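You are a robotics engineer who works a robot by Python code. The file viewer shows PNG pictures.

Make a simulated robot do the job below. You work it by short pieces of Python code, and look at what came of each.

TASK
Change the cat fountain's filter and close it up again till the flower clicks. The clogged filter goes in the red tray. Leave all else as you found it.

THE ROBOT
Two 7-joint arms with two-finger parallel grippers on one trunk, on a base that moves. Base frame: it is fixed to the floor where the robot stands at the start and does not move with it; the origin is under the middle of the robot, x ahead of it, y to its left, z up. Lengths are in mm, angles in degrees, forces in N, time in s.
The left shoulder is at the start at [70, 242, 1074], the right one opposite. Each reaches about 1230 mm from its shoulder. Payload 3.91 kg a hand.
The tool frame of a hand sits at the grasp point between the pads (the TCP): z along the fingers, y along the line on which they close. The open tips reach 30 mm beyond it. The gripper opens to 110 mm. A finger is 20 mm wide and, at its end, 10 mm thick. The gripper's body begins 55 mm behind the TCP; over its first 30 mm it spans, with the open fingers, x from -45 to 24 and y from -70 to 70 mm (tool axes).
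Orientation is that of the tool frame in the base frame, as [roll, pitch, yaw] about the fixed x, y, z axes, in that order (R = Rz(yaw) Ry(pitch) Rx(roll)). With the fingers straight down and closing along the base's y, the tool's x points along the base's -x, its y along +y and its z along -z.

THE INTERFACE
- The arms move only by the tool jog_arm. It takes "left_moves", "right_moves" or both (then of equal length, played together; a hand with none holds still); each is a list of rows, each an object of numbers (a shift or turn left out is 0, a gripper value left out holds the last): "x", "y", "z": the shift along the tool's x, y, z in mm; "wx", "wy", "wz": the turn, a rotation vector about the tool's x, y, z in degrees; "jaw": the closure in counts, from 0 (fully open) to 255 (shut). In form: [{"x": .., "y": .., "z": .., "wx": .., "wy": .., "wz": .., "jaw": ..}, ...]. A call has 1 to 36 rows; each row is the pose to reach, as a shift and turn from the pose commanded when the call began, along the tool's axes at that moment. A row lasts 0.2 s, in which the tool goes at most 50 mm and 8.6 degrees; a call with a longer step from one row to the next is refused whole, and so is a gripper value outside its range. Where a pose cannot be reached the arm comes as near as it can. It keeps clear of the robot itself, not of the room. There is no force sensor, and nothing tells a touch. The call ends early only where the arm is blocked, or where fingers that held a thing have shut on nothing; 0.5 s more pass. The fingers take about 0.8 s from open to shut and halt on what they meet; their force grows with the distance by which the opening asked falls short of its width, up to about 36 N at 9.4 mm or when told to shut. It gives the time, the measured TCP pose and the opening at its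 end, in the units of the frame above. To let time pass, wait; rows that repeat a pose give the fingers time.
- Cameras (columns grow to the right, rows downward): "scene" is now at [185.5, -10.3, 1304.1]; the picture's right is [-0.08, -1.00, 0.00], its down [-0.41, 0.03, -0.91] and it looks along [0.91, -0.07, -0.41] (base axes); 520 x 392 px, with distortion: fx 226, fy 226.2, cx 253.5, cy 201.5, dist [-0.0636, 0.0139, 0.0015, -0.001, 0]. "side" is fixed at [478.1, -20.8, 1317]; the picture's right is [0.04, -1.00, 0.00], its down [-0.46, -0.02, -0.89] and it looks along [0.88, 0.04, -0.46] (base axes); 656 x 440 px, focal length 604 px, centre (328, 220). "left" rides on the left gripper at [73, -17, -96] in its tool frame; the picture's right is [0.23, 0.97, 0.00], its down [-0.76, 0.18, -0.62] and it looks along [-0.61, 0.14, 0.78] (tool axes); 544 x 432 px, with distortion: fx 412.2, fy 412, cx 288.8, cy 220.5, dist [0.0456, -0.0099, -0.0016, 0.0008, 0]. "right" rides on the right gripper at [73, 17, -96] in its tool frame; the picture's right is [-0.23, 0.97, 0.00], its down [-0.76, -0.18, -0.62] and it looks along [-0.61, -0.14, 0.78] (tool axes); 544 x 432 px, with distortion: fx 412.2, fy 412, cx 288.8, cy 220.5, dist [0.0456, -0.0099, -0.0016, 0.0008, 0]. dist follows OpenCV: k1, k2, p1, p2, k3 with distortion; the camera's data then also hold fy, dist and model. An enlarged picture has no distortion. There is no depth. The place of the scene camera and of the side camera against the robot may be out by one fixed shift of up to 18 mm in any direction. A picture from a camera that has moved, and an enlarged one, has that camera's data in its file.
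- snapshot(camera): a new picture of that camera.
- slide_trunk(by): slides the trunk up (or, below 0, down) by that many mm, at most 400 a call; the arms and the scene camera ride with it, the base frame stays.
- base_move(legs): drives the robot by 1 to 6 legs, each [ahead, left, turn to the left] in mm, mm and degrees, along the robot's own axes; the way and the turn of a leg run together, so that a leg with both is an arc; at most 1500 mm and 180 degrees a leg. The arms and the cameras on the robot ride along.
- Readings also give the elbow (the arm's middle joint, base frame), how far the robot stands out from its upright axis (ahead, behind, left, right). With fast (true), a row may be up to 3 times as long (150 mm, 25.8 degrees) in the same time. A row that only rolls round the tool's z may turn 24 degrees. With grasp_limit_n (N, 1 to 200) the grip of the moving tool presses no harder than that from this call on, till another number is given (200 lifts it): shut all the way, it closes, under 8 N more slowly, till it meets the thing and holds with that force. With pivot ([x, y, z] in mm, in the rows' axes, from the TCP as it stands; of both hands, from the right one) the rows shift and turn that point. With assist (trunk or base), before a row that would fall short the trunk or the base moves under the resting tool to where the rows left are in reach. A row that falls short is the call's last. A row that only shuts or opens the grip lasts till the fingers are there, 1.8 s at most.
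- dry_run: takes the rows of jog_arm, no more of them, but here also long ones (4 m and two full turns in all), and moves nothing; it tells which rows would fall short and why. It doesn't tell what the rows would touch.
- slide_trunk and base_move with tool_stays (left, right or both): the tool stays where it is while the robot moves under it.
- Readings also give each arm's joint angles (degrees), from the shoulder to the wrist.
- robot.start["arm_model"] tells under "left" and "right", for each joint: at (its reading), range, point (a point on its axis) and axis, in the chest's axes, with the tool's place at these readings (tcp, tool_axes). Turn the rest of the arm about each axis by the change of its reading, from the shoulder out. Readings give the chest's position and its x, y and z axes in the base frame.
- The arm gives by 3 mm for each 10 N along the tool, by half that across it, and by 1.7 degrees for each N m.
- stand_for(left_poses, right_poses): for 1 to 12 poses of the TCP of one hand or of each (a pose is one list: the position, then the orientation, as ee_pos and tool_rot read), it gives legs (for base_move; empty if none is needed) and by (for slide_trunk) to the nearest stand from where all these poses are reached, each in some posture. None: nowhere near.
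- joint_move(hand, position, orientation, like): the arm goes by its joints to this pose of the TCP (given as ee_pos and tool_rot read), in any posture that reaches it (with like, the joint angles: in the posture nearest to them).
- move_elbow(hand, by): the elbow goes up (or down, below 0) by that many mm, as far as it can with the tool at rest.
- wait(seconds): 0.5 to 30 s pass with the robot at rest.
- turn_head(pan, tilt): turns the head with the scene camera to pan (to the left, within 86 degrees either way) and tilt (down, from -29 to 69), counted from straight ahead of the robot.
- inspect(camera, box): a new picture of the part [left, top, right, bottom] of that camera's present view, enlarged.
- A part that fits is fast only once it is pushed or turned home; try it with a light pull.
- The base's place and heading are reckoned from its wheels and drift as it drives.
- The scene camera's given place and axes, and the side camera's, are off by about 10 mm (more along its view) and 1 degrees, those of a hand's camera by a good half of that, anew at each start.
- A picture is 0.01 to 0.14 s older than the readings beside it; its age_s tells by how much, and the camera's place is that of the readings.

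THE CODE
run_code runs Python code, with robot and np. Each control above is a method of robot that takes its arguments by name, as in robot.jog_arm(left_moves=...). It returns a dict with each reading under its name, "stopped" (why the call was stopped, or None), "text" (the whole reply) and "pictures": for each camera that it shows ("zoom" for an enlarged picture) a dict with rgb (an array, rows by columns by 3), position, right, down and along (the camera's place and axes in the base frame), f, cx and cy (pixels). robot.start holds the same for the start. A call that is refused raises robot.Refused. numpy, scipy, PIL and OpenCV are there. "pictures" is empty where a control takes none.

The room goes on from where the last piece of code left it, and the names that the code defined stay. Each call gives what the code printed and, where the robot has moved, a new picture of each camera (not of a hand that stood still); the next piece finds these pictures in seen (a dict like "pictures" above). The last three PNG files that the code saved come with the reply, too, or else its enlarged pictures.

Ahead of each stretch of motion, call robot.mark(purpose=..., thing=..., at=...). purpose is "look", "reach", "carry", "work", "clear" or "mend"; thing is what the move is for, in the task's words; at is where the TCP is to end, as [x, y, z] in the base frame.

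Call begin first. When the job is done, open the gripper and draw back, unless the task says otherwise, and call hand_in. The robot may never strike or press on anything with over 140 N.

Request:
begin()

```text
The code runs in /workdir/runs/start0.
time: 0.0
left_ee_pos: [788.3, 321.9, 1091.6]
left_tool_rot: [180.0, -0.1, 180.0]
left_finger_gap: 110.4
left_joint angles: [86.9, 49.3, -62.0, 97.6, -89.0, 115.4, -132.1]
left_elbow: [448.7, 628.4, 1070.2]
right_ee_pos: [798.5, -385.7, 1085.9]
right_tool_rot: [-180.0, -0.2, -180.0]
right_finger_gap: 110.0
right_joint angles: [86.0, 52.8, -61.2, 94.6, -90.8, 115.4, -139.0]
right_elbow: [426.2, -653.1, 1066.3]
trunk travel left (down, up): [-519.0, 421.0]
robot x, y, heading: [0.3, 0.8, 0.1]
stands out: [867.0, 270.0, 728.0, 750.0]
chest position: [11.2, -0.0, 1073.2]
chest axes: [[0.9999, 0.0, -0.01], [0.0, 1.0, 0.0003], [0.01, -0.0003, 0.9999]]
head pan, tilt: [-4.6, 23.6]
at 0 s; pictures: scene, right, left, side
```

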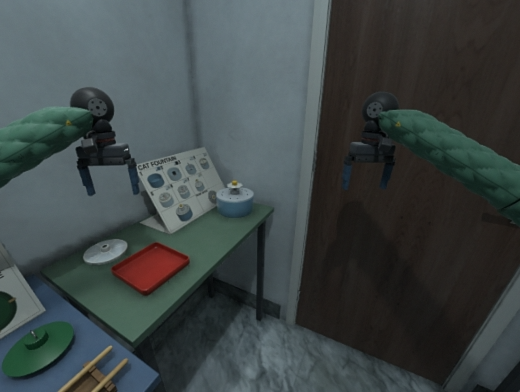

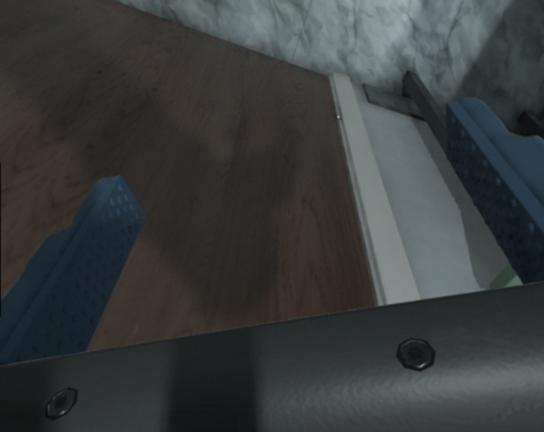

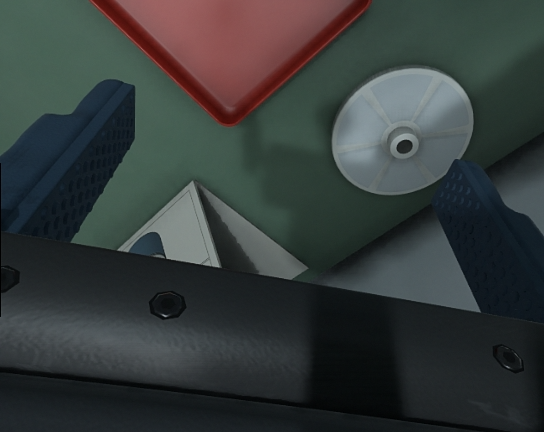

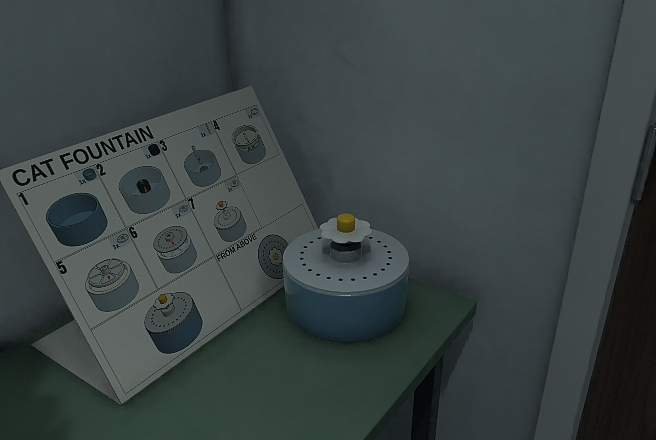

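```python
from PIL import Image
import cv2
def save(p,name,gain=1.0):
    a=np.clip(p['rgb'].astype(float)*gain,0,255).astype(np.uint8)
    Image.fromarray(a).save(name)
r=robot.inspect(camera='side',box=[0,80,320,300]); z=r['pictures']['zoom']; save(z,'a.png',1.8); print(z['rgb'].shape, {k:v for k,v in z.items() if k!='rgb'})
r=robot.inspect(camera='side',box=[40,190,320,410]); save(r['pictures']['zoom'],'b.png',1.8)
r=robot.inspect(camera='side',box=[270,200,420,350]); save(r['pictures']['zoom'],'c.png',1.8)
print(robot.start['arm_model'])
print(robot.start.keys())
```

```text
(440, 656, 3) {'position': array([ 478.1,  -20.8, 1317. ]), 'right': array([ 0.0413, -0.9991,  0.    ]), 'down': array([-0.464 , -0.0192, -0.8856]), 'along': array([ 0.8849,  0.0366, -0.4644]), 'f': 1208.9, 'cx': 656.0, 'cy': 280.0, 'age_s': 0.089}
{'left': {'at': [86.94, 49.32, -62.01, 97.57, -89.01, 115.37, -132.1], 'range': [[-66.0, 170.0], [-23.0, 147.0], [-147.0, 147.0], [2.0, 144.0], [-164.0, 164.0], [-115.0, 115.0], [-172.0, 172.0]], 'point': [[59.2, 156.2, 1.3], [59.2, 242.8, 1.3], [164.9, 365.9, -3.4], [437.0, 631.6, 2.2], [559.8, 549.6, 73.6], [762.7, 322.0, 222.9], [763.7, 322.0, 167.9]], 'axis': [[0.0, -1.0, 0.0003], [0.0434, 0.0003, 0.9991], [-0.6513, -0.7583, 0.0285], [0.3172, -0.3062, -0.8976], [-0.5976, 0.6704, -0.4399], [0.7418, 0.6705, 0.0141], [-0.019, -0.0001, 0.9998]], 'slides': [False, False, False, False, False, False, False], 'tcp': [766.3, 322.0, 32.9], 'tool_axes': [[-0.9998, 0.0, -0.019], [0.0, 1.0, 0.0001], [0.019, 0.0001, -0.9998]]}, 'right': {'at': [86.04, 52.75, -61.21, 94.63, -90.83, 115.37, -139.02], 'range': [[-66.0, 170.0], [-23.0, 147.0], [-147.0, 147.0], [2.0, 144.0], [-164.0, 164.0], [-115.0, 115.0], [-172.0, 172.0]], 'point': [[59.2, -155.5, 1.4], [59.2, -242.2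, 1.4], [157.3, -371.3, -4.3], [412.9, -653.0, -1.4], [545.0, -586.1, 69.0], [773.7, -384.8, 218.7], [774.8, -384.8, 163.7]], 'axis': [[0.0, -1.0, 0.0003], [-0.059, -0.0003, -0.9983], [0.6042, -0.7961, -0.0355], [-0.331, -0.2912, 0.8976], [0.6737, 0.5931, 0.4409], [-0.6558, 0.7548, -0.0131], [0.019, -0.0009, -0.9998]], 'slides': [False, False, False, False, False, False, False], 'tcp': [777.3, -384.9, 28.7], 'tool_axes': [[-0.9998, -0.0002, -0.019], [-0.0002, 1.0, -0.0009], [0.019, -0.0009, -0.9998]]}}
dict_keys(['stopped', 'text', 'time', 'left_ee_pos', 'left_tool_rot', 'left_finger_gap', 'left_joint angles', 'left_elbow', 'right_ee_pos', 'right_tool_rot', 'right_finger_gap', 'right_joint angles', 'right_elbow', 'trunk travel left (down, up)', 'robot x, y, heading', 'stands out', 'chest position', 'chest axes', 'head pan, tilt', 'pictures', 'arm_model'])
at 0 s; pictures: a.png, b.png, c.png
```

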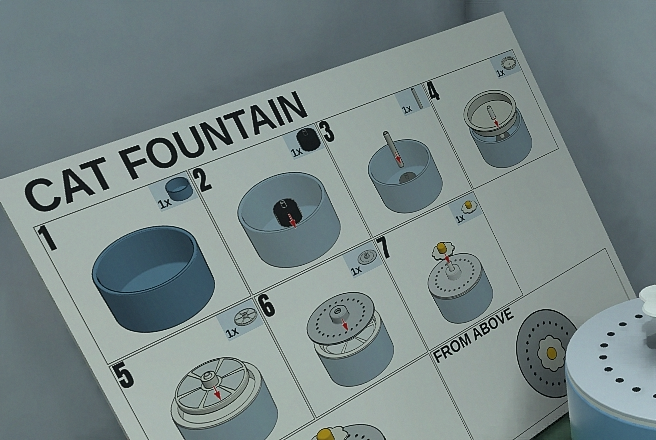

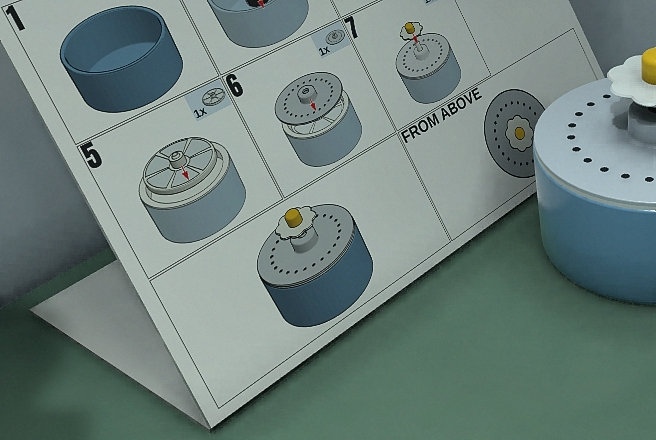

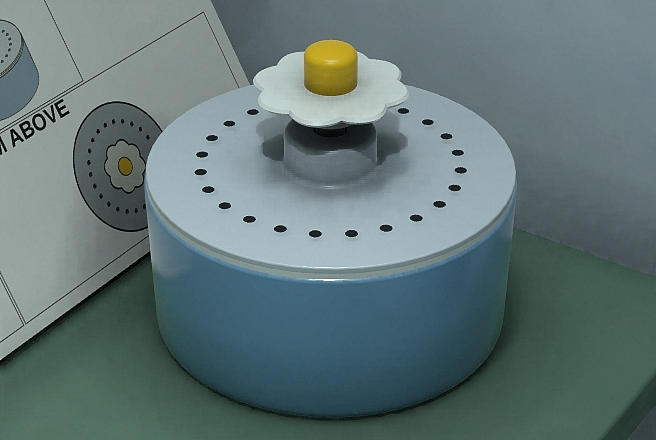

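```python
def zoom(cam,box,name=None,gain=1.0):
    z=robot.inspect(camera=cam,box=box)['pictures']['zoom']
    if name: save(z,name,gain)
    return z
zoom('side',[170,105,280,195],'a.png',1.8)
zoom('side',[75,228,185,320],'b.png',1.8)
zoom('side',[140,175,260,280],'c.png',1.8)
```

```text
at 0 s; pictures: a.png, b.png, c.png
```

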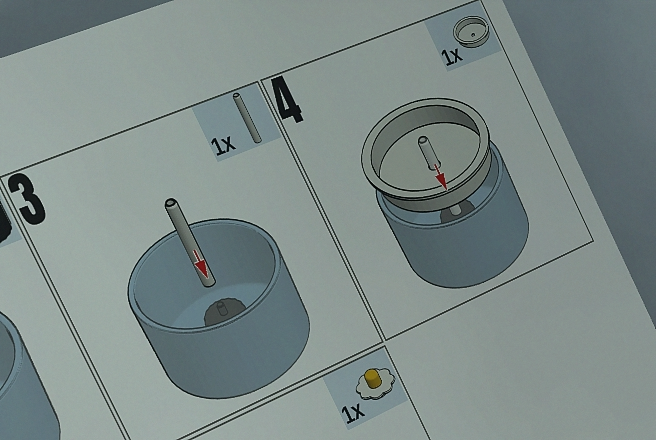

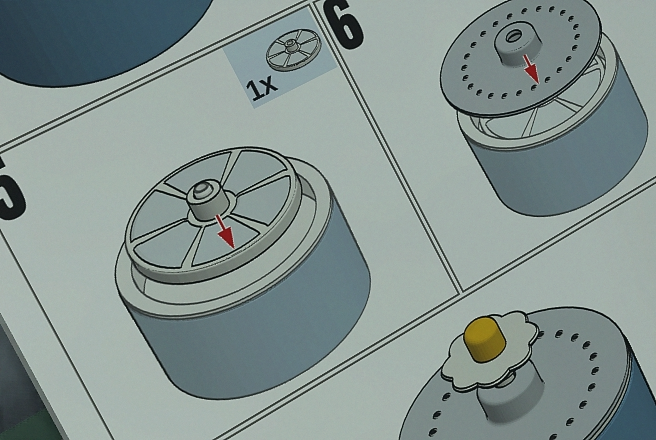

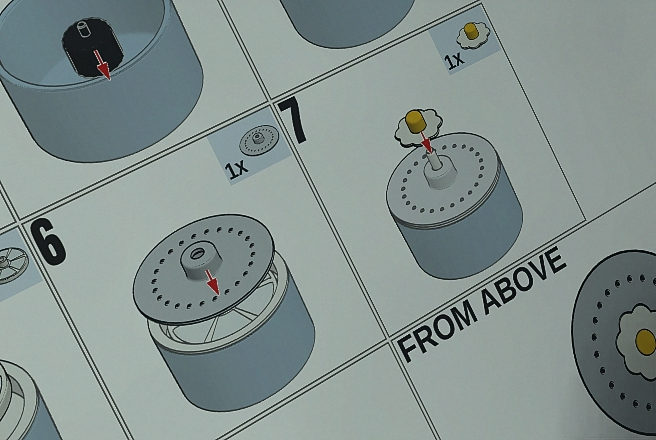

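```python
zs=zoom('scene',[30,140,290,350],'a.png',1.5)
zl=zoom('left',[320,55,490,205],'b.png',1.5)
zf=zoom('scene',[195,165,280,230],'c.png',1.5)
for k,p in robot.start['pictures'].items(): print(k,{a:b for a,b in p.items() if a!='rgb'})
print({a:b for a,b in zl.items() if a!='rgb'})
```

```text
scene {'position': array([ 185.5,  -10.3, 1304.1]), 'right': array([-8.030e-02, -9.968e-01,  5.000e-04]), 'down': array([-0.4083,  0.0325, -0.9122]), 'along': array([ 0.9093, -0.0735, -0.4096]), 'f': 226.0, 'cx': 253.5, 'cy': 201.5, 'fy': 226.2, 'dist': array([-0.0636,  0.0139,  0.0015, -0.001 ,  0.    ]), 'model': 'radial', 'age_s': 0.03}
right {'position': array([ 725.9, -367.5, 1181.8]), 'right': array([ 2.268e-01,  9.739e-01, -5.000e-04]), 'down': array([ 0.762 , -0.1771,  0.623 ]), 'along': array([ 0.6066, -0.1418, -0.7823]), 'f': 412.2, 'cx': 288.8, 'cy': 220.5, 'fy': 412.0, 'dist': array([ 0.0456, -0.0099, -0.0016,  0.0008,  0.    ]), 'model': 'radial', 'age_s': 0.033}
left {'position': array([ 716.2,  304.1, 1186.9]), 'right': array([-2.283e-01,  9.735e-01,  4.000e-04]), 'down': array([0.7623, 0.1786, 0.622 ]), 'along': array([ 0.6056,  0.1424, -0.783 ]), 'f': 412.2, 'cx': 288.8, 'cy': 220.5, 'fy': 412.0, 'dist': array([ 0.0456, -0.0099, -0.0016,  0.0008,  0.    ]), 'model': 'radial', 'age_s': 0.043}
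side {'position': array([ 478.1,  -20.8, 1317. ]), 'right': array([ 0.0413, -0.9991,  0.    ]), 'down': array([-0.464 , -0.0192, -0.8856]), 'along': array([ 0.8849,  0.0366, -0.4644]), 'f': 604.4, 'cx': 328.0, 'cy': 220.0, 'age_s': 0.089}
{'position': array([ 716.2,  304.1, 1186.9]), 'right': array([-2.283e-01,  9.735e-01,  4.000e-04]), 'down': array([0.7623, 0.1786, 0.622 ]), 'along': array([ 0.6056,  0.1424, -0.783 ]), 'f': 1204.6, 'cx': -63.9, 'cy': 479.4, 'age_s': 0.043}
at 0 s; pictures: a.png, b.png, c.png
```

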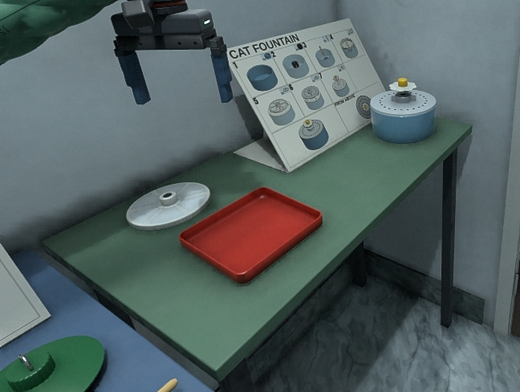

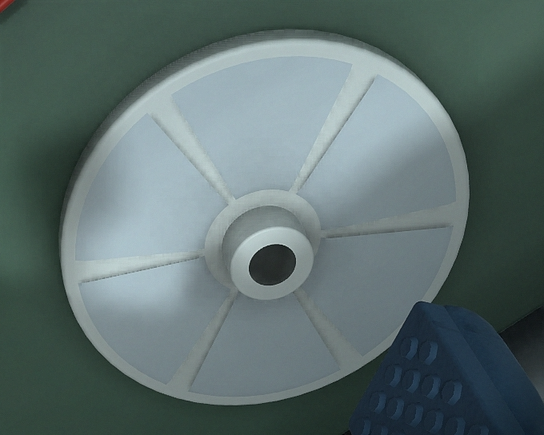

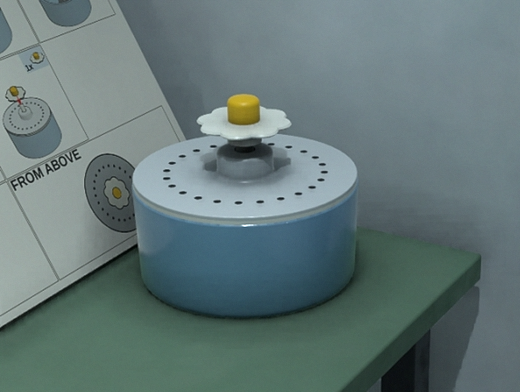

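```python
np.set_printoptions(precision=1,suppress=True,linewidth=150)
from scipy.spatial.transform import Rotation as Rot
from scipy.optimize import least_squares
def ray(p,u,v):
    fx=p['f'];fy=p.get('fy',fx)
    if 'dist' in p and p['dist'] is not None:
        K=np.array([[fx,0,p['cx']],[0,fy,p['cy']],[0,0,1.]])
        x,y=cv2.undistortPoints(np.array([[[u,v]]],float),K,np.array(p['dist'],float))[0,0]
    else: x,y=(u-p['cx'])/fx,(v-p['cy'])/fy
    d=x*np.array(p['right'])+y*np.array(p['down'])+np.array(p['along'])
    return np.array(p['position'],float),d/np.linalg.norm(d)
def proj(p,X):
    X=np.atleast_2d(np.array(X,float))-p['position']
    c=np.stack([X@p['right'],X@p['down'],X@p['along']],1)
    fx=p['f'];fy=p.get('fy',fx)
    K=np.array([[fx,0,p['cx']],[0,fy,p['cy']],[0,0,1.]])
    d=np.array(p['dist'],float) if p.get('dist') is not None else np.zeros(5)
    return cv2.projectPoints(c,np.zeros(3),np.zeros(3),K,d)[0][:,0]
def tri(*rays):
    A=np.zeros((3,3));b=np.zeros(3)
    for o,d in rays:
        M=np.eye(3)-np.outer(d,d);A+=M;b+=M@o
    X=np.linalg.solve(A,b)
    return X,np.array([np.linalg.norm(np.cross(X-o,d)) for o,d in rays])
def onz(p,u,v,z):
    o,d=ray(p,u,v);return o+d*(z-o[2])/d[2]
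S=robot.start['pictures']
zc=zoom('side',[270,200,420,350])
print('filter hub top',tri(ray(zl,272,264),ray(zs,168,195.5)))
print('card corner',tri(ray(S['left'],193,181),ray(zs,289,172),ray(S['side'],122,404)))
print('card corner back',tri(ray(S['left'],308,268),ray(zs,233,152),ray(S['side'],31,344)))
print('flower top',tri(ray(zc,330,49),ray(zf,243.5,99)))
print('tray corner',tri(ray(S['left'],228,126),ray(zs,264,187)))
print('table corner',tri(ray(S['side'],477,302),ray(zf,481,254)))
```

```text
filter hub top (array([871.2, 455.9, 841.1]), array([4.5, 4.5]))
card corner (array([990. , 254.4, 802.1]), array([ 6.2, 11.7, 13.9]))
card corner back (array([1092.7,  414.8,  802.5]), array([ 6.1, 14.3, 15.9]))
flower top (array([1138.2,   -9.4,  975.7]), array([5.9, 5.9]))
tray corner (array([894.4, 287.4, 833.9]), array([1.1, 1.1]))
table corner (array([1180.8, -196.8,  822.3]), array([3.4, 3.4]))
at 0 s; pictures: 011_zoom.png
```

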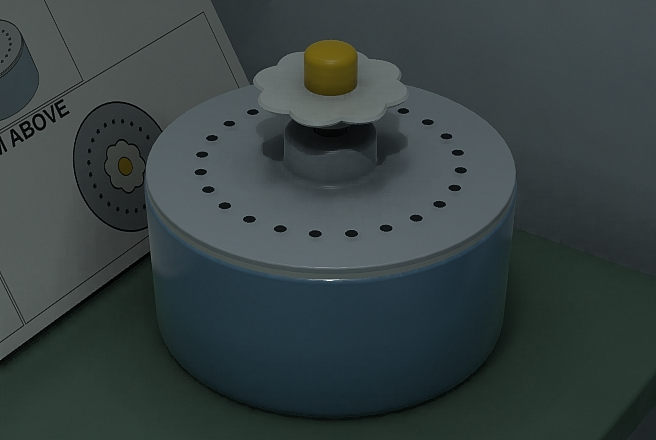

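```python
for zt in (800,815):
    print('zt',zt)
    for n,uv in dict(tFR=(472,126),tFL=(217,374),tBL=(41,241),cardFL=(289,172),cardBL=(233,152),trayA=(264,187),trayB=(323,215),trayC=(242,277),trayD=(179,236),filt=(168,208),blueedge=(0,250),b2=(100,308)).items():
        print(' ',n,onz(zs,*uv,zt+(20 if 'tray' in n else 0)))
    for n,uv in dict(tFR=(477,302),tF=(365,439),tR=(410,278),cardFL=(122,404),cardBL=(31,344),cardF=(284,291),ffront=(347,342)).items():
        print('  side',n,onz(S['side'],*uv,zt))
    print(' left',onz(S['left'],193,181,zt),onz(S['left'],308,268,zt),'back edge',onz(S['left'],320,271,zt),onz(S['left'],543,134,zt))
    # fountain bottom circle
    for zz,pts in ((zc,[(160,335),(185,378),(240,406),(330,418),(420,402),(475,370),(501,330)]),(zf,[(142,275),(165,303),(200,315),(245,319),(295,313),(335,297),(355,272)])):
        P=np.array([onz(zz,*q,zt)[:2] for q in pts])
        s=least_squares(lambda c:np.linalg.norm(P-c[:2],axis=1)-c[2],[*P.mean(0),70]);print(' fountain',s.x,s.fun)
```

```text
zt 800
  tFR [1216.1 -199.5  800. ]
  tFL [529.8 238.9 800. ]
  tBL [804.  657.8 800. ]
  cardFL [1004.9  268.8  800. ]
  cardBL [1113.2  436.   800. ]
  trayA [916.5 295.5 820. ]
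  trayB [812.3 154.5 820. ]
  trayC [668.9 253.4 820. ]
  trayD [773.5 398.3 820. ]
  filt [886.  479.4 800. ]
  blueedge [785.6 711.1 800. ]
  b2 [644.9 453.2 800. ]
  side tFR [1214.1 -208.6  800. ]
  side tF [951.7 -41.6 800. ]
  side tR [1274.2 -115.7  800. ]
  side cardFL [992.  240.7 800. ]
  side cardBL [1093.8  398.2  800. ]
  side cardF [1230.6   76.6  800. ]
  side ffront [1115.2  -19.7  800. ]
 left [985.2 258.  800. ] [1087.6  417.4  800. ] back edge [1089.4  434.3  800. ] [848.3 599.3 800. ]
 fountain [1199.1  -14.6   85.7] [-1.8  1.7  1.1 -0.6 -1.1 -0.4  1.1]
 fountain [1212.4   -3.    89.2] [ 0.3 -0.4 -0.2  0.1  0.3  0.1 -0.3]
zt 815
  tFR [1185.4 -193.9  815. ]
  tFL [519.6 231.5 815. ]
  tBL [785.6 637.9 815. ]
  cardFL [980.5 260.5 815. ]
  cardBL [1085.6  422.7  815. ]
  trayA [893.9 286.  835. ]
  trayB [792.9 149.4 835. ]
  trayC [653.9 245.2 835. ]
  trayD [755.3 385.6 835. ]
  filt [865.1 464.9 815. ]
  blueedge [767.7 689.6 815. ]
  b2 [631.2 439.5 815. ]
  side tFR [1192.7 -203.1  815. ]
  side tF [937.9 -40.9 815. ]
  side tR [1251.1 -112.9  815. ]
  side cardFL [977.1 233.1 815. ]
  side cardBL [1075.9  386.   815. ]
  side cardF [1208.8   73.8  815. ]
  side ffront [1096.7  -19.8  815. ]
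 left [974.8 259.8 815. ] [1073.2  413.   815. ] back edge [1074.9  429.3  815. ] [843.1 587.9 815. ]
 fountain [1178.1  -14.8   83.2] [-1.7  1.7  1.1 -0.6 -1.1 -0.4  1.1]
 fountain [1181.8   -3.3   86.5] [ 0.3 -0.4 -0.2  0.1  0.3  0.1 -0.2]
at 0 s; pictures: none, as the robot has not moved
```

```python
U=np.array([0.842,-0.539,0]);V=np.array([0.539,0.842,0])
for n,uv,z in [('doorfoot',(298,323),0),('doorfoot2',(440,384),0),('frame',(286,319),0),('skirt',(270,315),0),('leg',(259,320),0),('legb',(211,296),0),('bluecorner',(160,376),815),('blueback',(38,273),815),('door frame r',(455,390),0)]:
    P=onz(S['scene'],*uv,z);print(n,P,'u',P@U,'v',P@V)
for uv in [(330,75),(120,0),(365,85),(420,100)]:
    P=onz(S['right'],*uv,0);print('right',P,'u',P@U,'v',P@V)
X=tri(ray(S['side'],252,86),ray(zs,349,19));print('card TR',X,X[0]@U,X[0]@V)
X=tri(ray(S['side'],-3,171),ray(zs,224,50));print('card TL',X,X[0]@U,X[0]@V)
r=robot.stand_for(left_poses=[[1175,-10,900,180,0,180],[1175,-10,1020,180,0,180],[871,456,835,180,0,180],[775,265,835,180,0,180]],right_poses=[[1175,-10,960,180,0,180],[1175,-10,1050,180,0,180],[1175,-10,960,180,0,180],[1175,-10,1050,180,0,180]])
print(r)
r=robot.dry_run(right_moves=[dict(x=-100,y=300)]);print(r)
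zoom('scene',[400,150,520,392],'a.png',2)
zoom('scene',[0,230,200,392],'b.png',1.5)
```

```text
doorfoot [1147.2 -378.     0. ] u 1169.665759722505 v 300.095593889543
doorfoot2 [  718.5 -1022.3     0. ] u 1155.9487382758157 v -473.48930975120265
frame [1183.9 -306.6    0. ] u 1162.0720554343263 v 379.97181182966244
skirt [1223.9 -206.     0. ] u 1141.5183408648584 v 486.2473286699273
leg [1191.8 -128.6   -0. ] u 1072.7914821717607 v 534.0856789841034
legb [1419.5  202.3    0. ] u 1086.1785241674772 v 935.5005250583557
bluecorner [449.5 153.  815. ] u 296.03258957648427 v 371.16407942121543
blueback [772.4 633.4 815. ] u 308.9677628748629 v 949.624527151398
door frame r [  685.8 -1077.      0. ] u 1157.9591682011014 v -537.2125892968378
right [1153.5 -347.6    0. ] u 1158.6162649672979 v 329.0107478558198
right [ 849.2 -837.1    0. ] u 1166.242275280316 v -247.0941274696288
right [1205.1 -254.1    0. ] u 1151.6376511445235 v 435.5559152095735
right [1287.5 -101.9    0. ] u 1138.98124539617 v 608.1880951354516
card TR (array([1327.8,  132.5, 1088.9]), array([10.1, 10.1])) 1046.56449599553 827.2854710932008
card TL (array([1071.2,  374.4, 1067.5]), array([13.1, 13.1])) 700.1418184498875 892.6037925508634
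{'stopped': None, 'text': 'legs: [[375.0, -150.0, 0.0]]\nby: 100.0', 'legs': [[375.0, -150.0, 0.0]], 'by': 100.0, 'pictures': {}}
{'stopped': None, 'text': 'every row is in reach', 'every row is in reach': '', 'pictures': {}}
at 0 s; pictures: scene, side, a.png, b.png
```

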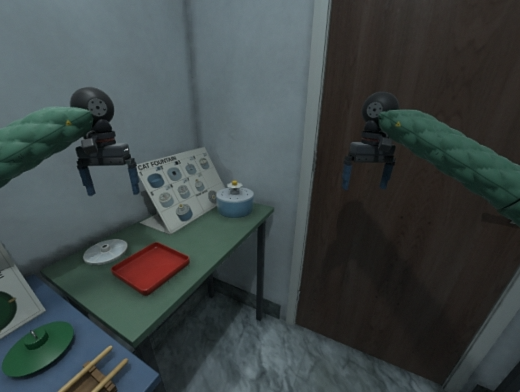

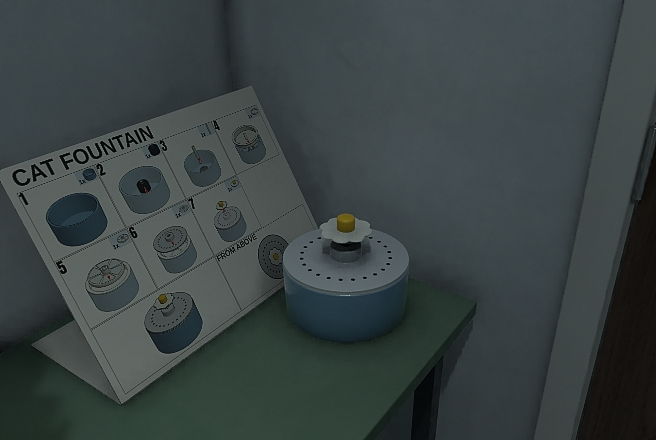

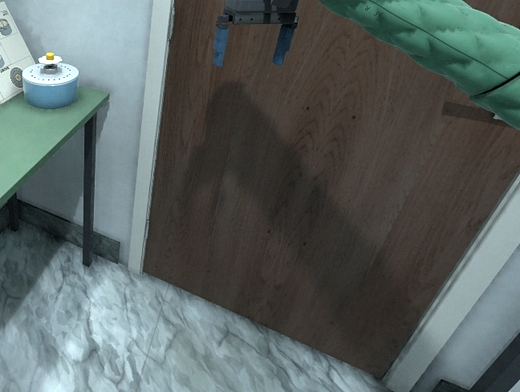

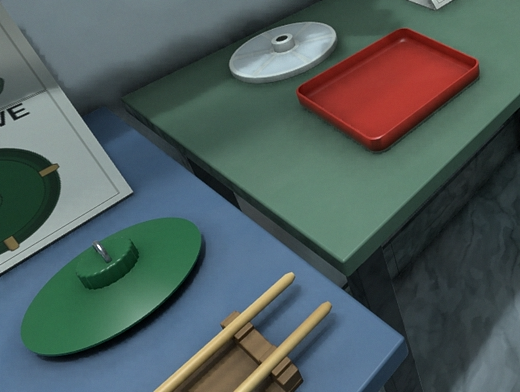

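```python
def circ(c,r,n=72):
    t=np.linspace(0,2*np.pi,n,endpoint=False)
    return np.stack([c[0]+r*np.cos(t),c[1]+r*np.sin(t),np.full(n,c[2])],1)
def onaxis(p,u,v,xy):
    o,d=ray(p,u,v);t=((np.array(xy)-o[:2])@d[:2])/(d[:2]@d[:2]);return o+t*d
C=(1178,-15)
for n,uv in dict(knobtop=(330,50),knobL=(304,70),knobR=(357,70),petL=(252,83),petR=(410,92),hubtopL=(284,136),hubtopR=(377,136),hubbotL=(285,165),lidL=(145,172),lidR=(517,172),sockL=(314,130),sockR=(347,130)).items():
    print(n,onaxis(zc,*uv,C))
for n,pts,z in (('rim',[(62,262),(100,360),(230,405),(350,374),(455,255),(467,190),(400,66),(290,37),(160,85),(90,165)],823),('hub',[(231,268),(270,299),(314,258),(275,226)],841),('hole',[(248,266),(271,286),(296,262),(274,244)],841)):
    P=np.array([onz(zl,*q,z)[:2] for q in pts])
    s=least_squares(lambda c:np.linalg.norm(P-c[:2],axis=1)-c[2],[*P.mean(0),30]);print(n,s.x,s.fun)
for z in (815,750):
    P=onz(S['scene'],45,310,z);print(P,P@U,P@V)
print(robot.dry_run(right_moves=[dict(x=-140,y=505,z=200)])['text'])
print(robot.dry_run(right_moves=[dict(x=-140,y=505,z=100)])['text'])
print(robot.dry_run(right_moves=[dict(x=-180,y=505,z=250)])['text'])
print(robot.dry_run(left_moves=[dict(x=-150,y=-200,z=330)])['text'])
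```

```text
knobtop [1178.   -14.9  954.6]
knobL [1177.7   -3.5  944.4]
knobR [1177.9  -27.1  944.8]
petL [1176.    19.8  938.2]
petR [1176.4  -51.1  934.9]
hubtopL [1177.2    5.4  910.4]
hubtopR [1177.5  -36.9  911.2]
hubbotL [1177.3    4.9  894.9]
lidL [1167.2   68.5  895.7]
lidR [1168.2 -100.4  899.4]
sockL [1177.9   -8.2  913.5]
sockR [1178.   -23.2  913.8]
rim [874.4 452.7  66.6] [-0.3  1.6 -0.4  0.  -0.5 -0.4  0.5  1.  -0.2 -1.4]
hub [872.9 451.9  13.2] [-0.  0. -0.  0.]
hole [873.6 452.    7.6] [ 0. -0.  0. -0.]
[624.6 502.5 815. ] 255.0677924911418 759.822040504343
[683.  570.7 750. ] 267.4704320575378 848.6651383018944
every row is in reach
every row is in reach
every row is in reach
every row is in reach
at 0 s; pictures: scene, side
```

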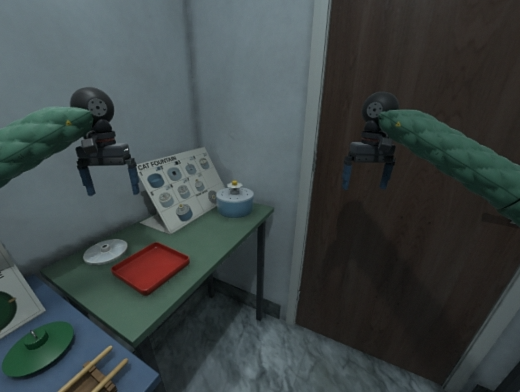

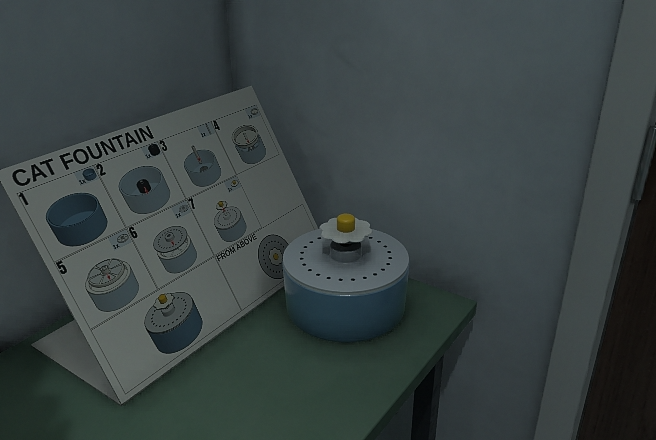

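```python
last=robot.start
def upd(r):
    global last
    if 'left_ee_pos' in r or 'right_ee_pos' in r: last={**last,**r}
    return r
def pose(h): return np.array(last[h+'_ee_pos'],float),Rot.from_euler('xyz',last[h+'_tool_rot'],degrees=True)
def down(yaw=0): return Rot.from_euler('xyz',[180,0,180+yaw],degrees=True)
def jaw(mm): return float(np.clip(255*(1-mm/110),0,255))
def show(r=None):
    r=r or last
    print('stopped:',r.get('stopped'),'t',r.get('time'))
    for h in('left','right'): print(h,last[h+'_ee_pos'],last[h+'_tool_rot'],'gap',last[h+'_finger_gap'],'elbow',last[h+'_elbow'],'q',last[h+'_joint angles'])
    print('base',last['robot x, y, heading'],'chest',last['chest position'])
def rows_for(h,pts,R1=None,step=38,gap=None,blend=30,n=None,gap_from=0.0,rot_span=(0,1)):
    p0,R0=pose(h);R1=R0 if R1 is None else R1
    W=[p0]+[np.array(p,float) for p in pts]
    poly=[W[0]]
    for i in range(1,len(W)-1):
        a,b,c=W[i-1],W[i],W[i+1];la,lc=np.linalg.norm(a-b),np.linalg.norm(c-b)
        A=b+(a-b)/la*min(blend,la/2);Cc=b+(c-b)/lc*min(blend,lc/2)
        poly+=[(1-t)**2*A+2*t*(1-t)*b+t*t*Cc for t in np.linspace(0,1,9)]
    poly=np.array(poly+[W[-1]]);s=np.r_[0,np.cumsum(np.linalg.norm(np.diff(poly,axis=0),axis=1))]
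    rv=(R0.inv()*R1).as_rotvec(degrees=True)
    if n is None:
        k=max(s[-1]/step,np.linalg.norm(rv)/(6.5*(rot_span[1]-rot_span[0])));n=int(np.ceil(k+(1.6 if k>1 else 0)))
    n=max(n,1)
    w=np.minimum(1,np.minimum(np.arange(1,n+1)/2.2,np.arange(n,0,-1)/2.8));f=np.cumsum(w)/w.sum()
    rows=[]
    for t in f:
        p=np.array([np.interp(t*s[-1],s,poly[:,k]) for k in range(3)])
        d=R0.inv().apply(p-p0);tr=np.clip((t-rot_span[0])/(rot_span[1]-rot_span[0]),0,1)
        row=dict(x=d[0],y=d[1],z=d[2],wx=rv[0]*tr,wy=rv[1]*tr,wz=rv[2]*tr)
        if gap is not None and t>=gap_from: row['jaw']=round(jaw(gap))
        rows.append({k:float(v) for k,v in row.items()})
    return rows
def go(h,pts,R1=None,kw={},**k):
    r=upd(robot.jog_arm(**{h+'_moves':rows_for(h,pts,R1,**k)},**kw))
    if r['stopped']: print('STOPPED',r['text'])
    return r
robot.mark(purpose='reach',thing='flower',at=[1110,-50,1060])
r=upd(robot.slide_trunk(by=100))
r=go('right',[[870,80,1060]],down(0),gap=60);show(r)
```

```text
stopped: None t 6.0
left [787.6, 322.5, 1189.0] [180.0, -0.1, 180.0] gap 110.4 elbow [445.2, 632.9, 1167.9] q [87.0, 49.2, -61.9, 97.9, -88.9, 115.7, -131.7]
right [869.3, 80.4, 1063.4] [-179.8, 0.1, 180.0] gap 59.4 elbow [599.6, -347.9, 1197.8] q [92.1, 15.2, -83.2, 78.5, -90.1, 97.3, -116.6]
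base [0.3, 0.8, 0.1] chest [13.5, 2.9, 1171.8]
at 6 s; pictures: scene, right, left, side
```

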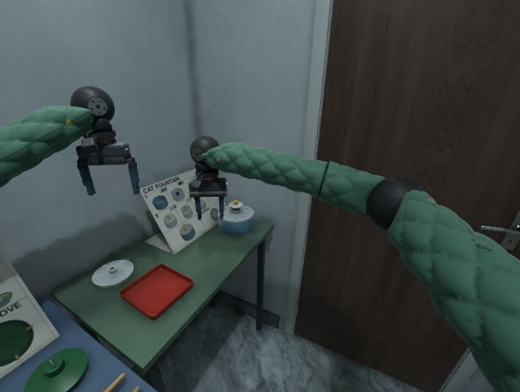

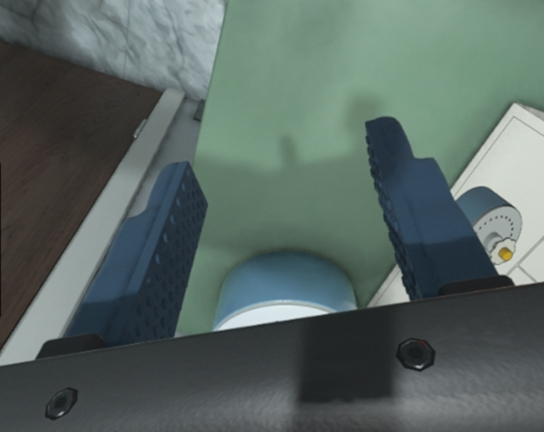

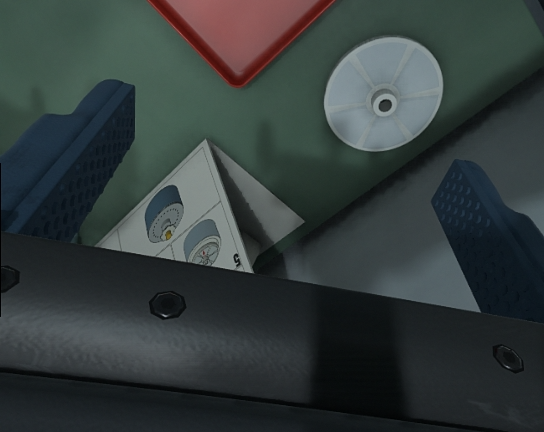

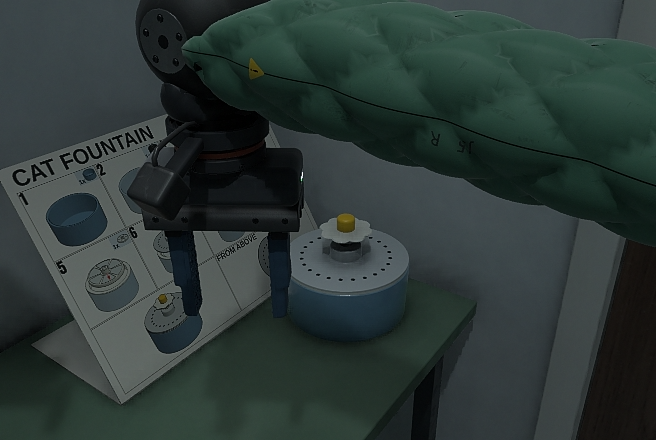

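```python
S1=dict(seen); st1=dict(last)
zl1=zoom('left',[305,25,465,160])
zs1=zoom('side',[150,220,320,335])
r=upd(robot.base_move(legs=[[240,-130,0]]));show(r)
```

```text
stopped: None t 9.7
left [1031.1, 190.2, 1190.3] [180.0, 0.0, 179.9] gap 110.4 elbow [692.6, 499.8, 1169.7] q [87.0, 49.3, -61.8, 98.0, -88.9, 115.7, -131.7]
right [1109.2, -52.4, 1065.2] [-179.8, 0.1, 179.8] gap 59.4 elbow [838.1, -480.1, 1197.1] q [92.2, 15.2, -83.2, 78.7, -90.1, 97.3, -116.5]
base [247.4, -130.0, -0.2] chest [254.8, -126.1, 1171.9]
at 10 s; pictures: scene, right, left, side, 025_zoom.png, 026_zoom.png
```

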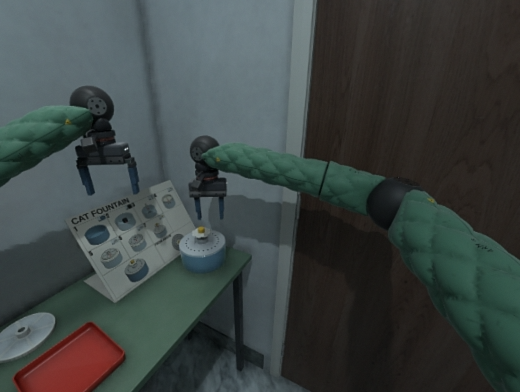

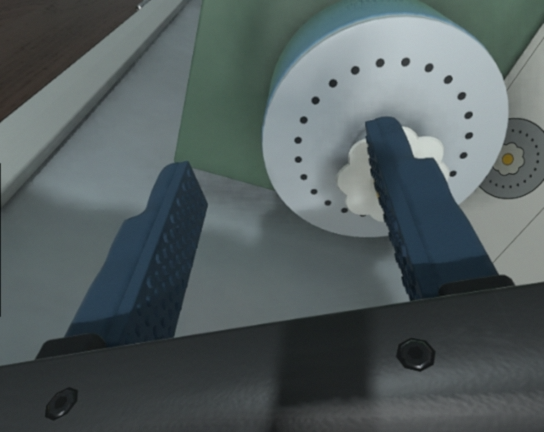

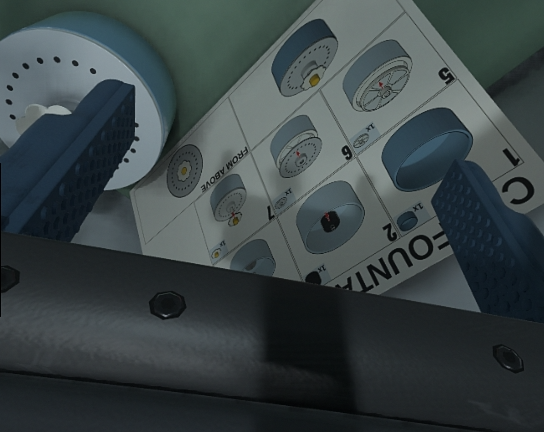

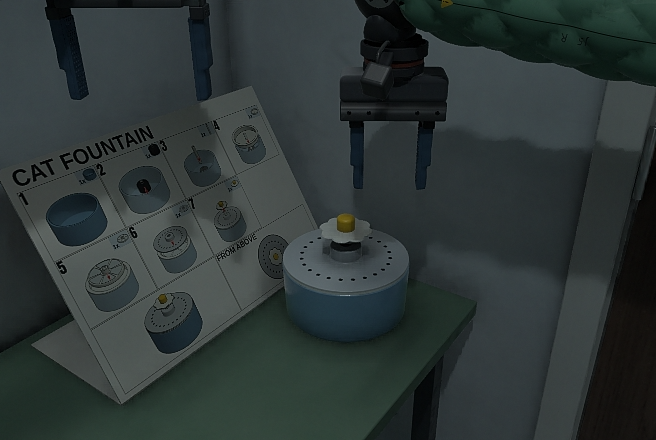

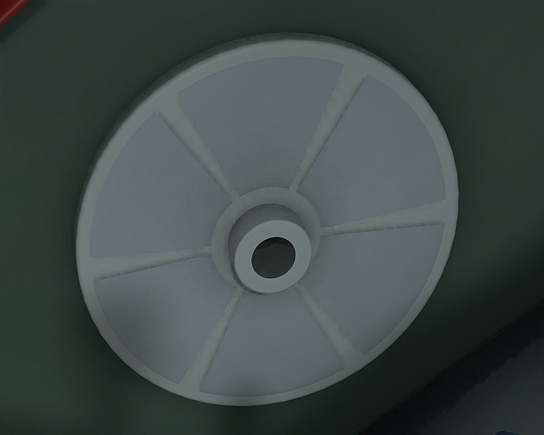

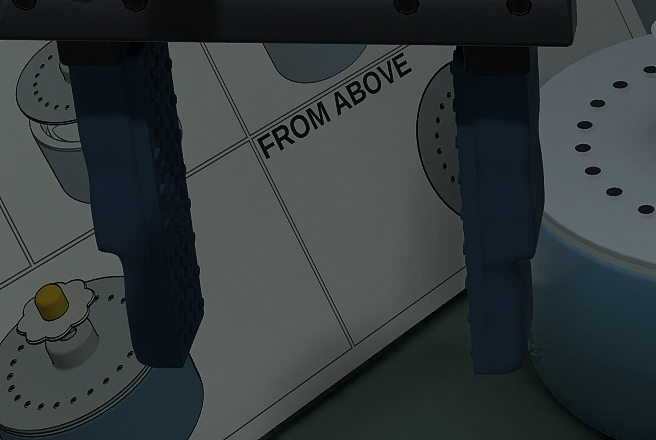

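```python
from scipy import ndimage as ndi
S2=dict(seen); st2=dict(last)
zr2=zoom('right',[240,0,544,242]); zl2=zoom('left',[0,10,230,193]); zc2=zoom('side',[270,200,420,350])
def holes(p,amin=30,amax=600,k=41,th=0.6):
    g=p['rgb'].astype(float).mean(2);g=cv2.GaussianBlur(g,(0,0),1)
    bg=cv2.medianBlur(g.astype(np.uint8),k).astype(float)
    m=g<th*bg;L,n=ndi.label(m);out=[]
    for i in range(1,n+1):
        ys,xs=np.nonzero(L==i)
        if amin<len(xs)<amax:
            ev=np.linalg.eigvalsh(np.cov(xs,ys))
            if ev[0]>0.15*ev[1] and len(xs)>0.93*4*np.pi*np.sqrt(ev[0]*ev[1]): out.append((xs.mean(),ys.mean()))
    return np.array(out)
def mark_img(p,pts,name,gain=1.3,polys=()):
    a=np.clip(p['rgb']*gain,0,255).astype(np.uint8).copy()
    for i,q in enumerate(pts): cv2.drawMarker(a,(int(round(q[0])),int(round(q[1]))),(255,0,0),cv2.MARKER_CROSS,7,1)
    for P in polys:
        for q in proj(p,P): cv2.circle(a,(int(round(q[0])),int(round(q[1]))),1,(255,0,255),-1)
    Image.fromarray(a).save(name)
H={}
for n,p in (('a',zr2),('b',zl2),('c',zc2)):
    H[n]=holes(p);mark_img(p,H[n],n+'.png')
    P=np.array([onz(p,*q,897)[:2] for q in H[n]]);k=np.abs(np.linalg.norm(P-[1172,-12],axis=1)-59)<22;P=P[k];H[n]=H[n][k]
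    s=least_squares(lambda c:np.linalg.norm(P-c[:2],axis=1)-c[2],[1175,-10,59],loss='soft_l1');print(n,s.x,s.fun)
    print(np.sort(np.degrees(np.arctan2(P[:,1]-s.x[1],P[:,0]-s.x[0]))))
```

```text
a [1191.7   -4.3   59.7] [-0.  -0.  -0.   0.  -0.  -0.   0.   0.   0.   0.   0.   0.   0.   0.   0.   0.   0.   0.  -0.1]
[-169.3 -154.4 -139.4 -124.4 -109.4  -94.5  -79.5  -64.4  -49.4  -34.4   55.7   70.6   85.6  100.6  115.6  130.6  145.6  160.6  175.6]
b [1183.8    6.5   59.6] [-0.   0.  -0.1  0.1 -0.2  0.1  0.1  0.  -0.1  0.7 -0.1 -0.3]
[-170.5 -155.4 -140.5 -125.6 -110.7  -95.7  -80.8   69.4   84.4   99.3  159.6  174.6]
c [1177.4  -15.7   59.8] [ 0.6 -0.4  0.5 -0.4  0.4 -0.5  0.  -0.2 -0.2  0.  -0.3  0.3 -0.5  0.4 -0.5  0.5  0.4 -0.2  0.2 -0. ]
[-170.3 -155.3 -140.1 -124.8 -109.6  -94.3  -79.3  -64.4  -49.5  -34.8   40.    55.1   70.4   85.6  100.6  115.5  130.3  145.1  159.8  174.6]
at 10 s; pictures: a.png, b.png, c.png
```

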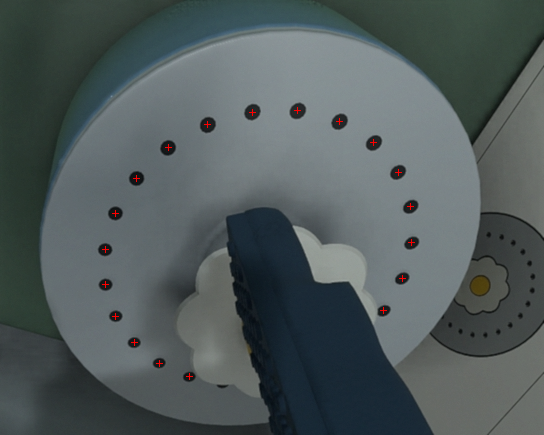

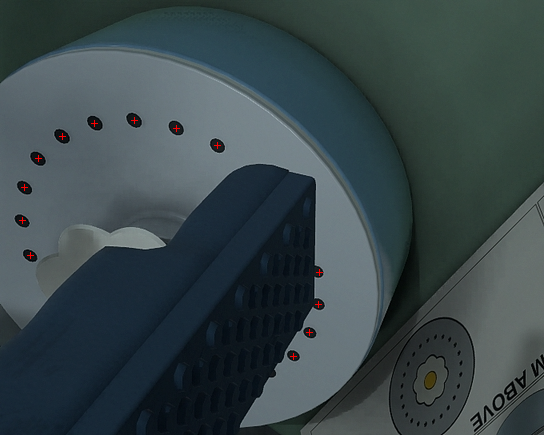

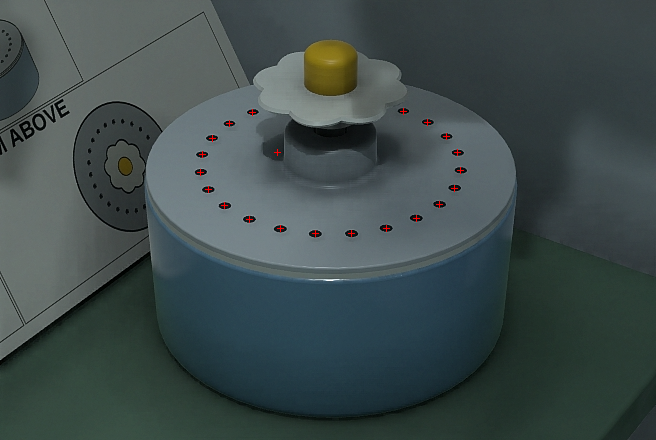

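```python
def tippts(h,st=None):
    st=st or last
    p=np.array(st[h+'_ee_pos']);R=Rot.from_euler('xyz',st[h+'_tool_rot'],degrees=True);g=st[h+'_finger_gap']/2
    return p+R.apply([[x,s*(g+t),z] for s in(-1,1) for x in(10,-10) for t,z in((0,30),(10,30),(0,0),(0,-30))])
za=zoom('right',[100,90,460,376]);mark_img(za,proj(za,tippts('right')),'a.png',1.6)
zb=zoom('side',[330,105,460,205]);mark_img(zb,proj(zb,tippts('right')),'b.png',2.5)
zd=zoom('side',[40,0,230,125]);mark_img(zd,proj(zd,tippts('left')),'c.png',2.5)
```

```text
at 10 s; pictures: a.png, b.png, c.png
```

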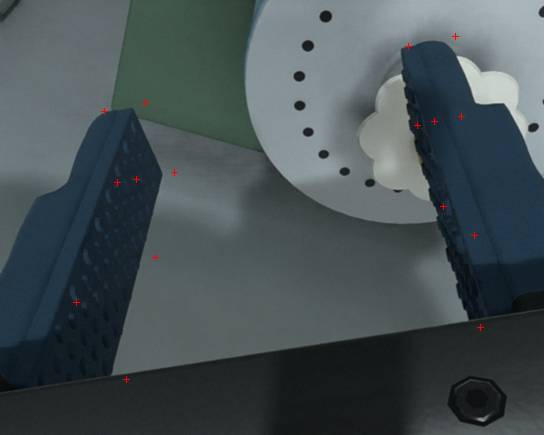

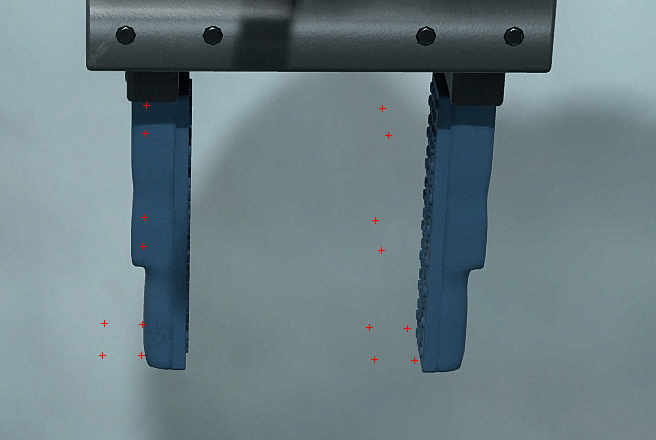

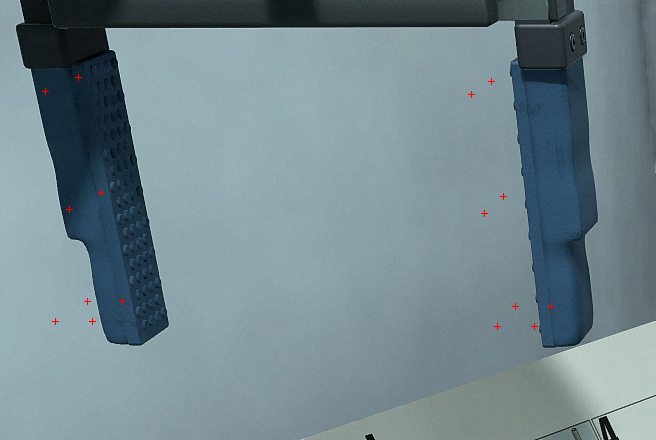

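```python
robot.mark(purpose='reach',thing='flower',at=[1189,-3,970])
r=go('right',[[1189,-3,1035],[1189,-3,1005]],down(0),gap=44,step=30);show(r)
zr3=zoom('right',[100,0,460,286]);st3=dict(last)
mark_img(zr3,proj(zr3,tippts('right')),'a.png',1.4)
zb3=zoom('side',[280,160,410,290]);mark_img(zb3,proj(zb3,tippts('right')),'b.png',2.2)
def ringfit(p,z=897,c0=(1188,-3),tol=18,**k):
    h=holes(p,**k);P=np.array([onz(p,*q,z)[:2] for q in h]);k=np.abs(np.linalg.norm(P-c0,axis=1)-59.7)<tol;P=P[k];h=h[k]
    s=least_squares(lambda c:np.linalg.norm(P-c[:2],axis=1)-c[2],[*c0,59],loss='cauchy',f_scale=0.3)
    return s.x,s.fun,h[np.abs(s.fun)<1]
print(ringfit(zr3))
```

```text
stopped: None t 11.3
left [1030.1, 191.6, 1189.8] [180.0, 0.0, 179.9] gap 110.4 elbow [695.2, 499.3, 1169.5] q [87.0, 49.2, -61.8, 98.0, -88.9, 115.7, -131.6]
right [1189.4, -2.0, 1002.8] [-179.7, 0.1, 179.8] gap 43.5 elbow [854.6, -384.2, 1174.8] q [89.9, 5.1, -85.6, 59.2, -93.0, 93.3, -126.1]
base [247.2, -129.9, -0.2] chest [255.4, -123.7, 1172.6]
(array([1194.7,   -3.3,   59. ]), array([ 0.1,  0. ,  0. ,  0.1, -0. , -0. , -0.1, -0. , -0.1, -0.1, -0.1,  0.7,  0.7]), array([[443.8,  14.6],
       [125.3,  23. ],
       [463.3,  61.7],
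       [108.1,  70.6],
       [468.8, 110.4],
       [105.2, 118.9],
       [461.6, 156.4],
       [114.5, 164.1],
       [443.8, 197.3],
       [133.9, 203.7],
       [193.9, 261.3],
       [349.4, 277.4],
       [231.1, 279.6]]))
at 11 s; pictures: scene, right, side, a.png, b.png
```

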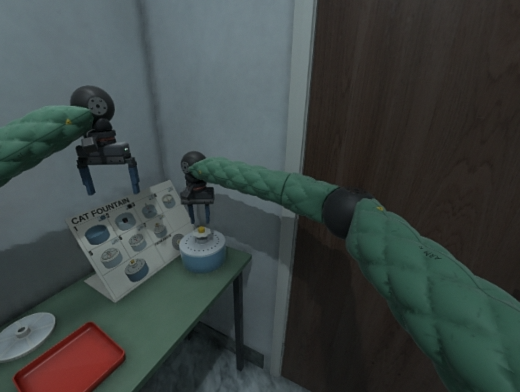

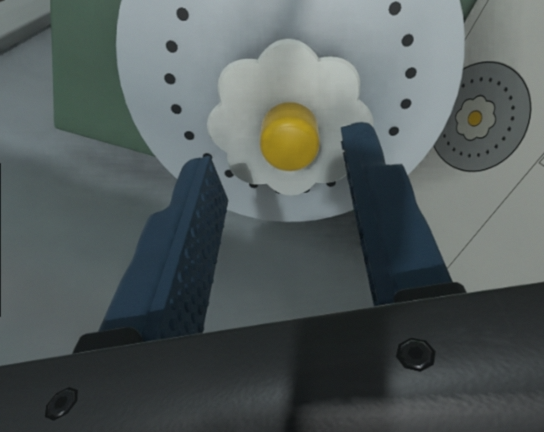

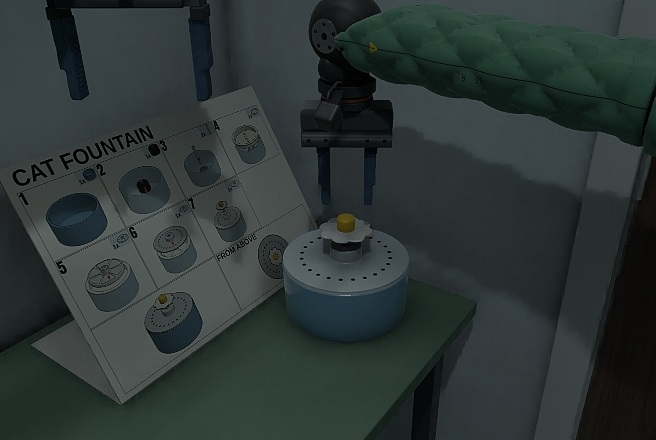

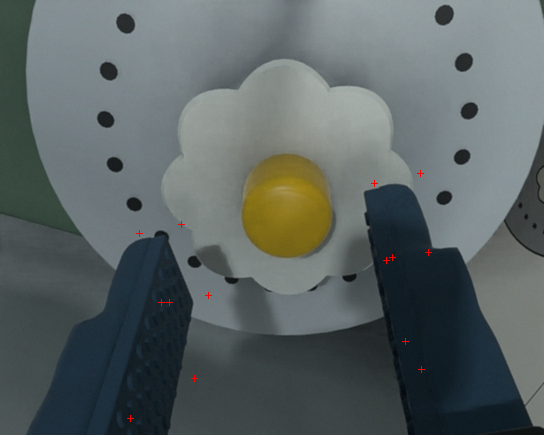

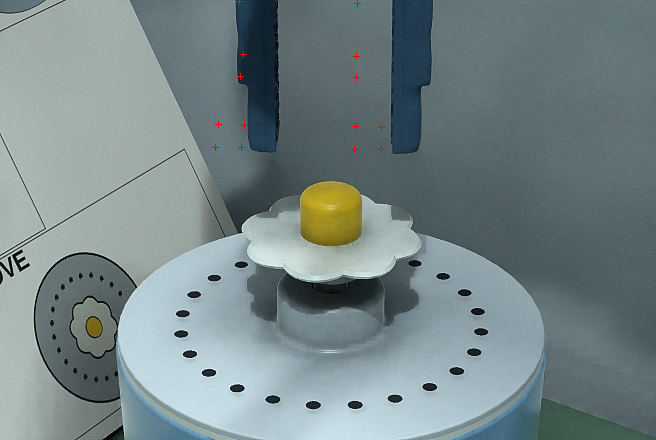

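```python
def grid(p,name,gain=1.8,step=50):
    a=np.clip(p['rgb']*gain,0,255).astype(np.uint8).copy()
    Image.fromarray(a).save(name)
t1=zoom('right',[165,140,255,212]);t2=zoom('right',[320,110,410,182]);t3=zoom('left',[70,70,170,150]);t4=zoom('left',[410,145,500,217])
a=np.vstack([np.hstack([t1['rgb'][:432],t2['rgb'][:432]]),np.hstack([t3['rgb'][:432],t4['rgb'][:432]])])
Image.fromarray(np.clip(255*(a/255.)**0.6,0,255).astype(np.uint8)).save('a.png')
t5=zoom('side',[300,170,400,237]);Image.fromarray(np.clip(255*(t5['rgb']/128.)**0.7,0,255).astype(np.uint8)).save('b.png')
Image.fromarray(np.clip(255*(zs1['rgb']/128.)**0.7,0,255).astype(np.uint8)).save('c.png')
print(a.shape)
```

```text
(864, 1088, 3)
at 11 s; pictures: a.png, b.png, c.png
```

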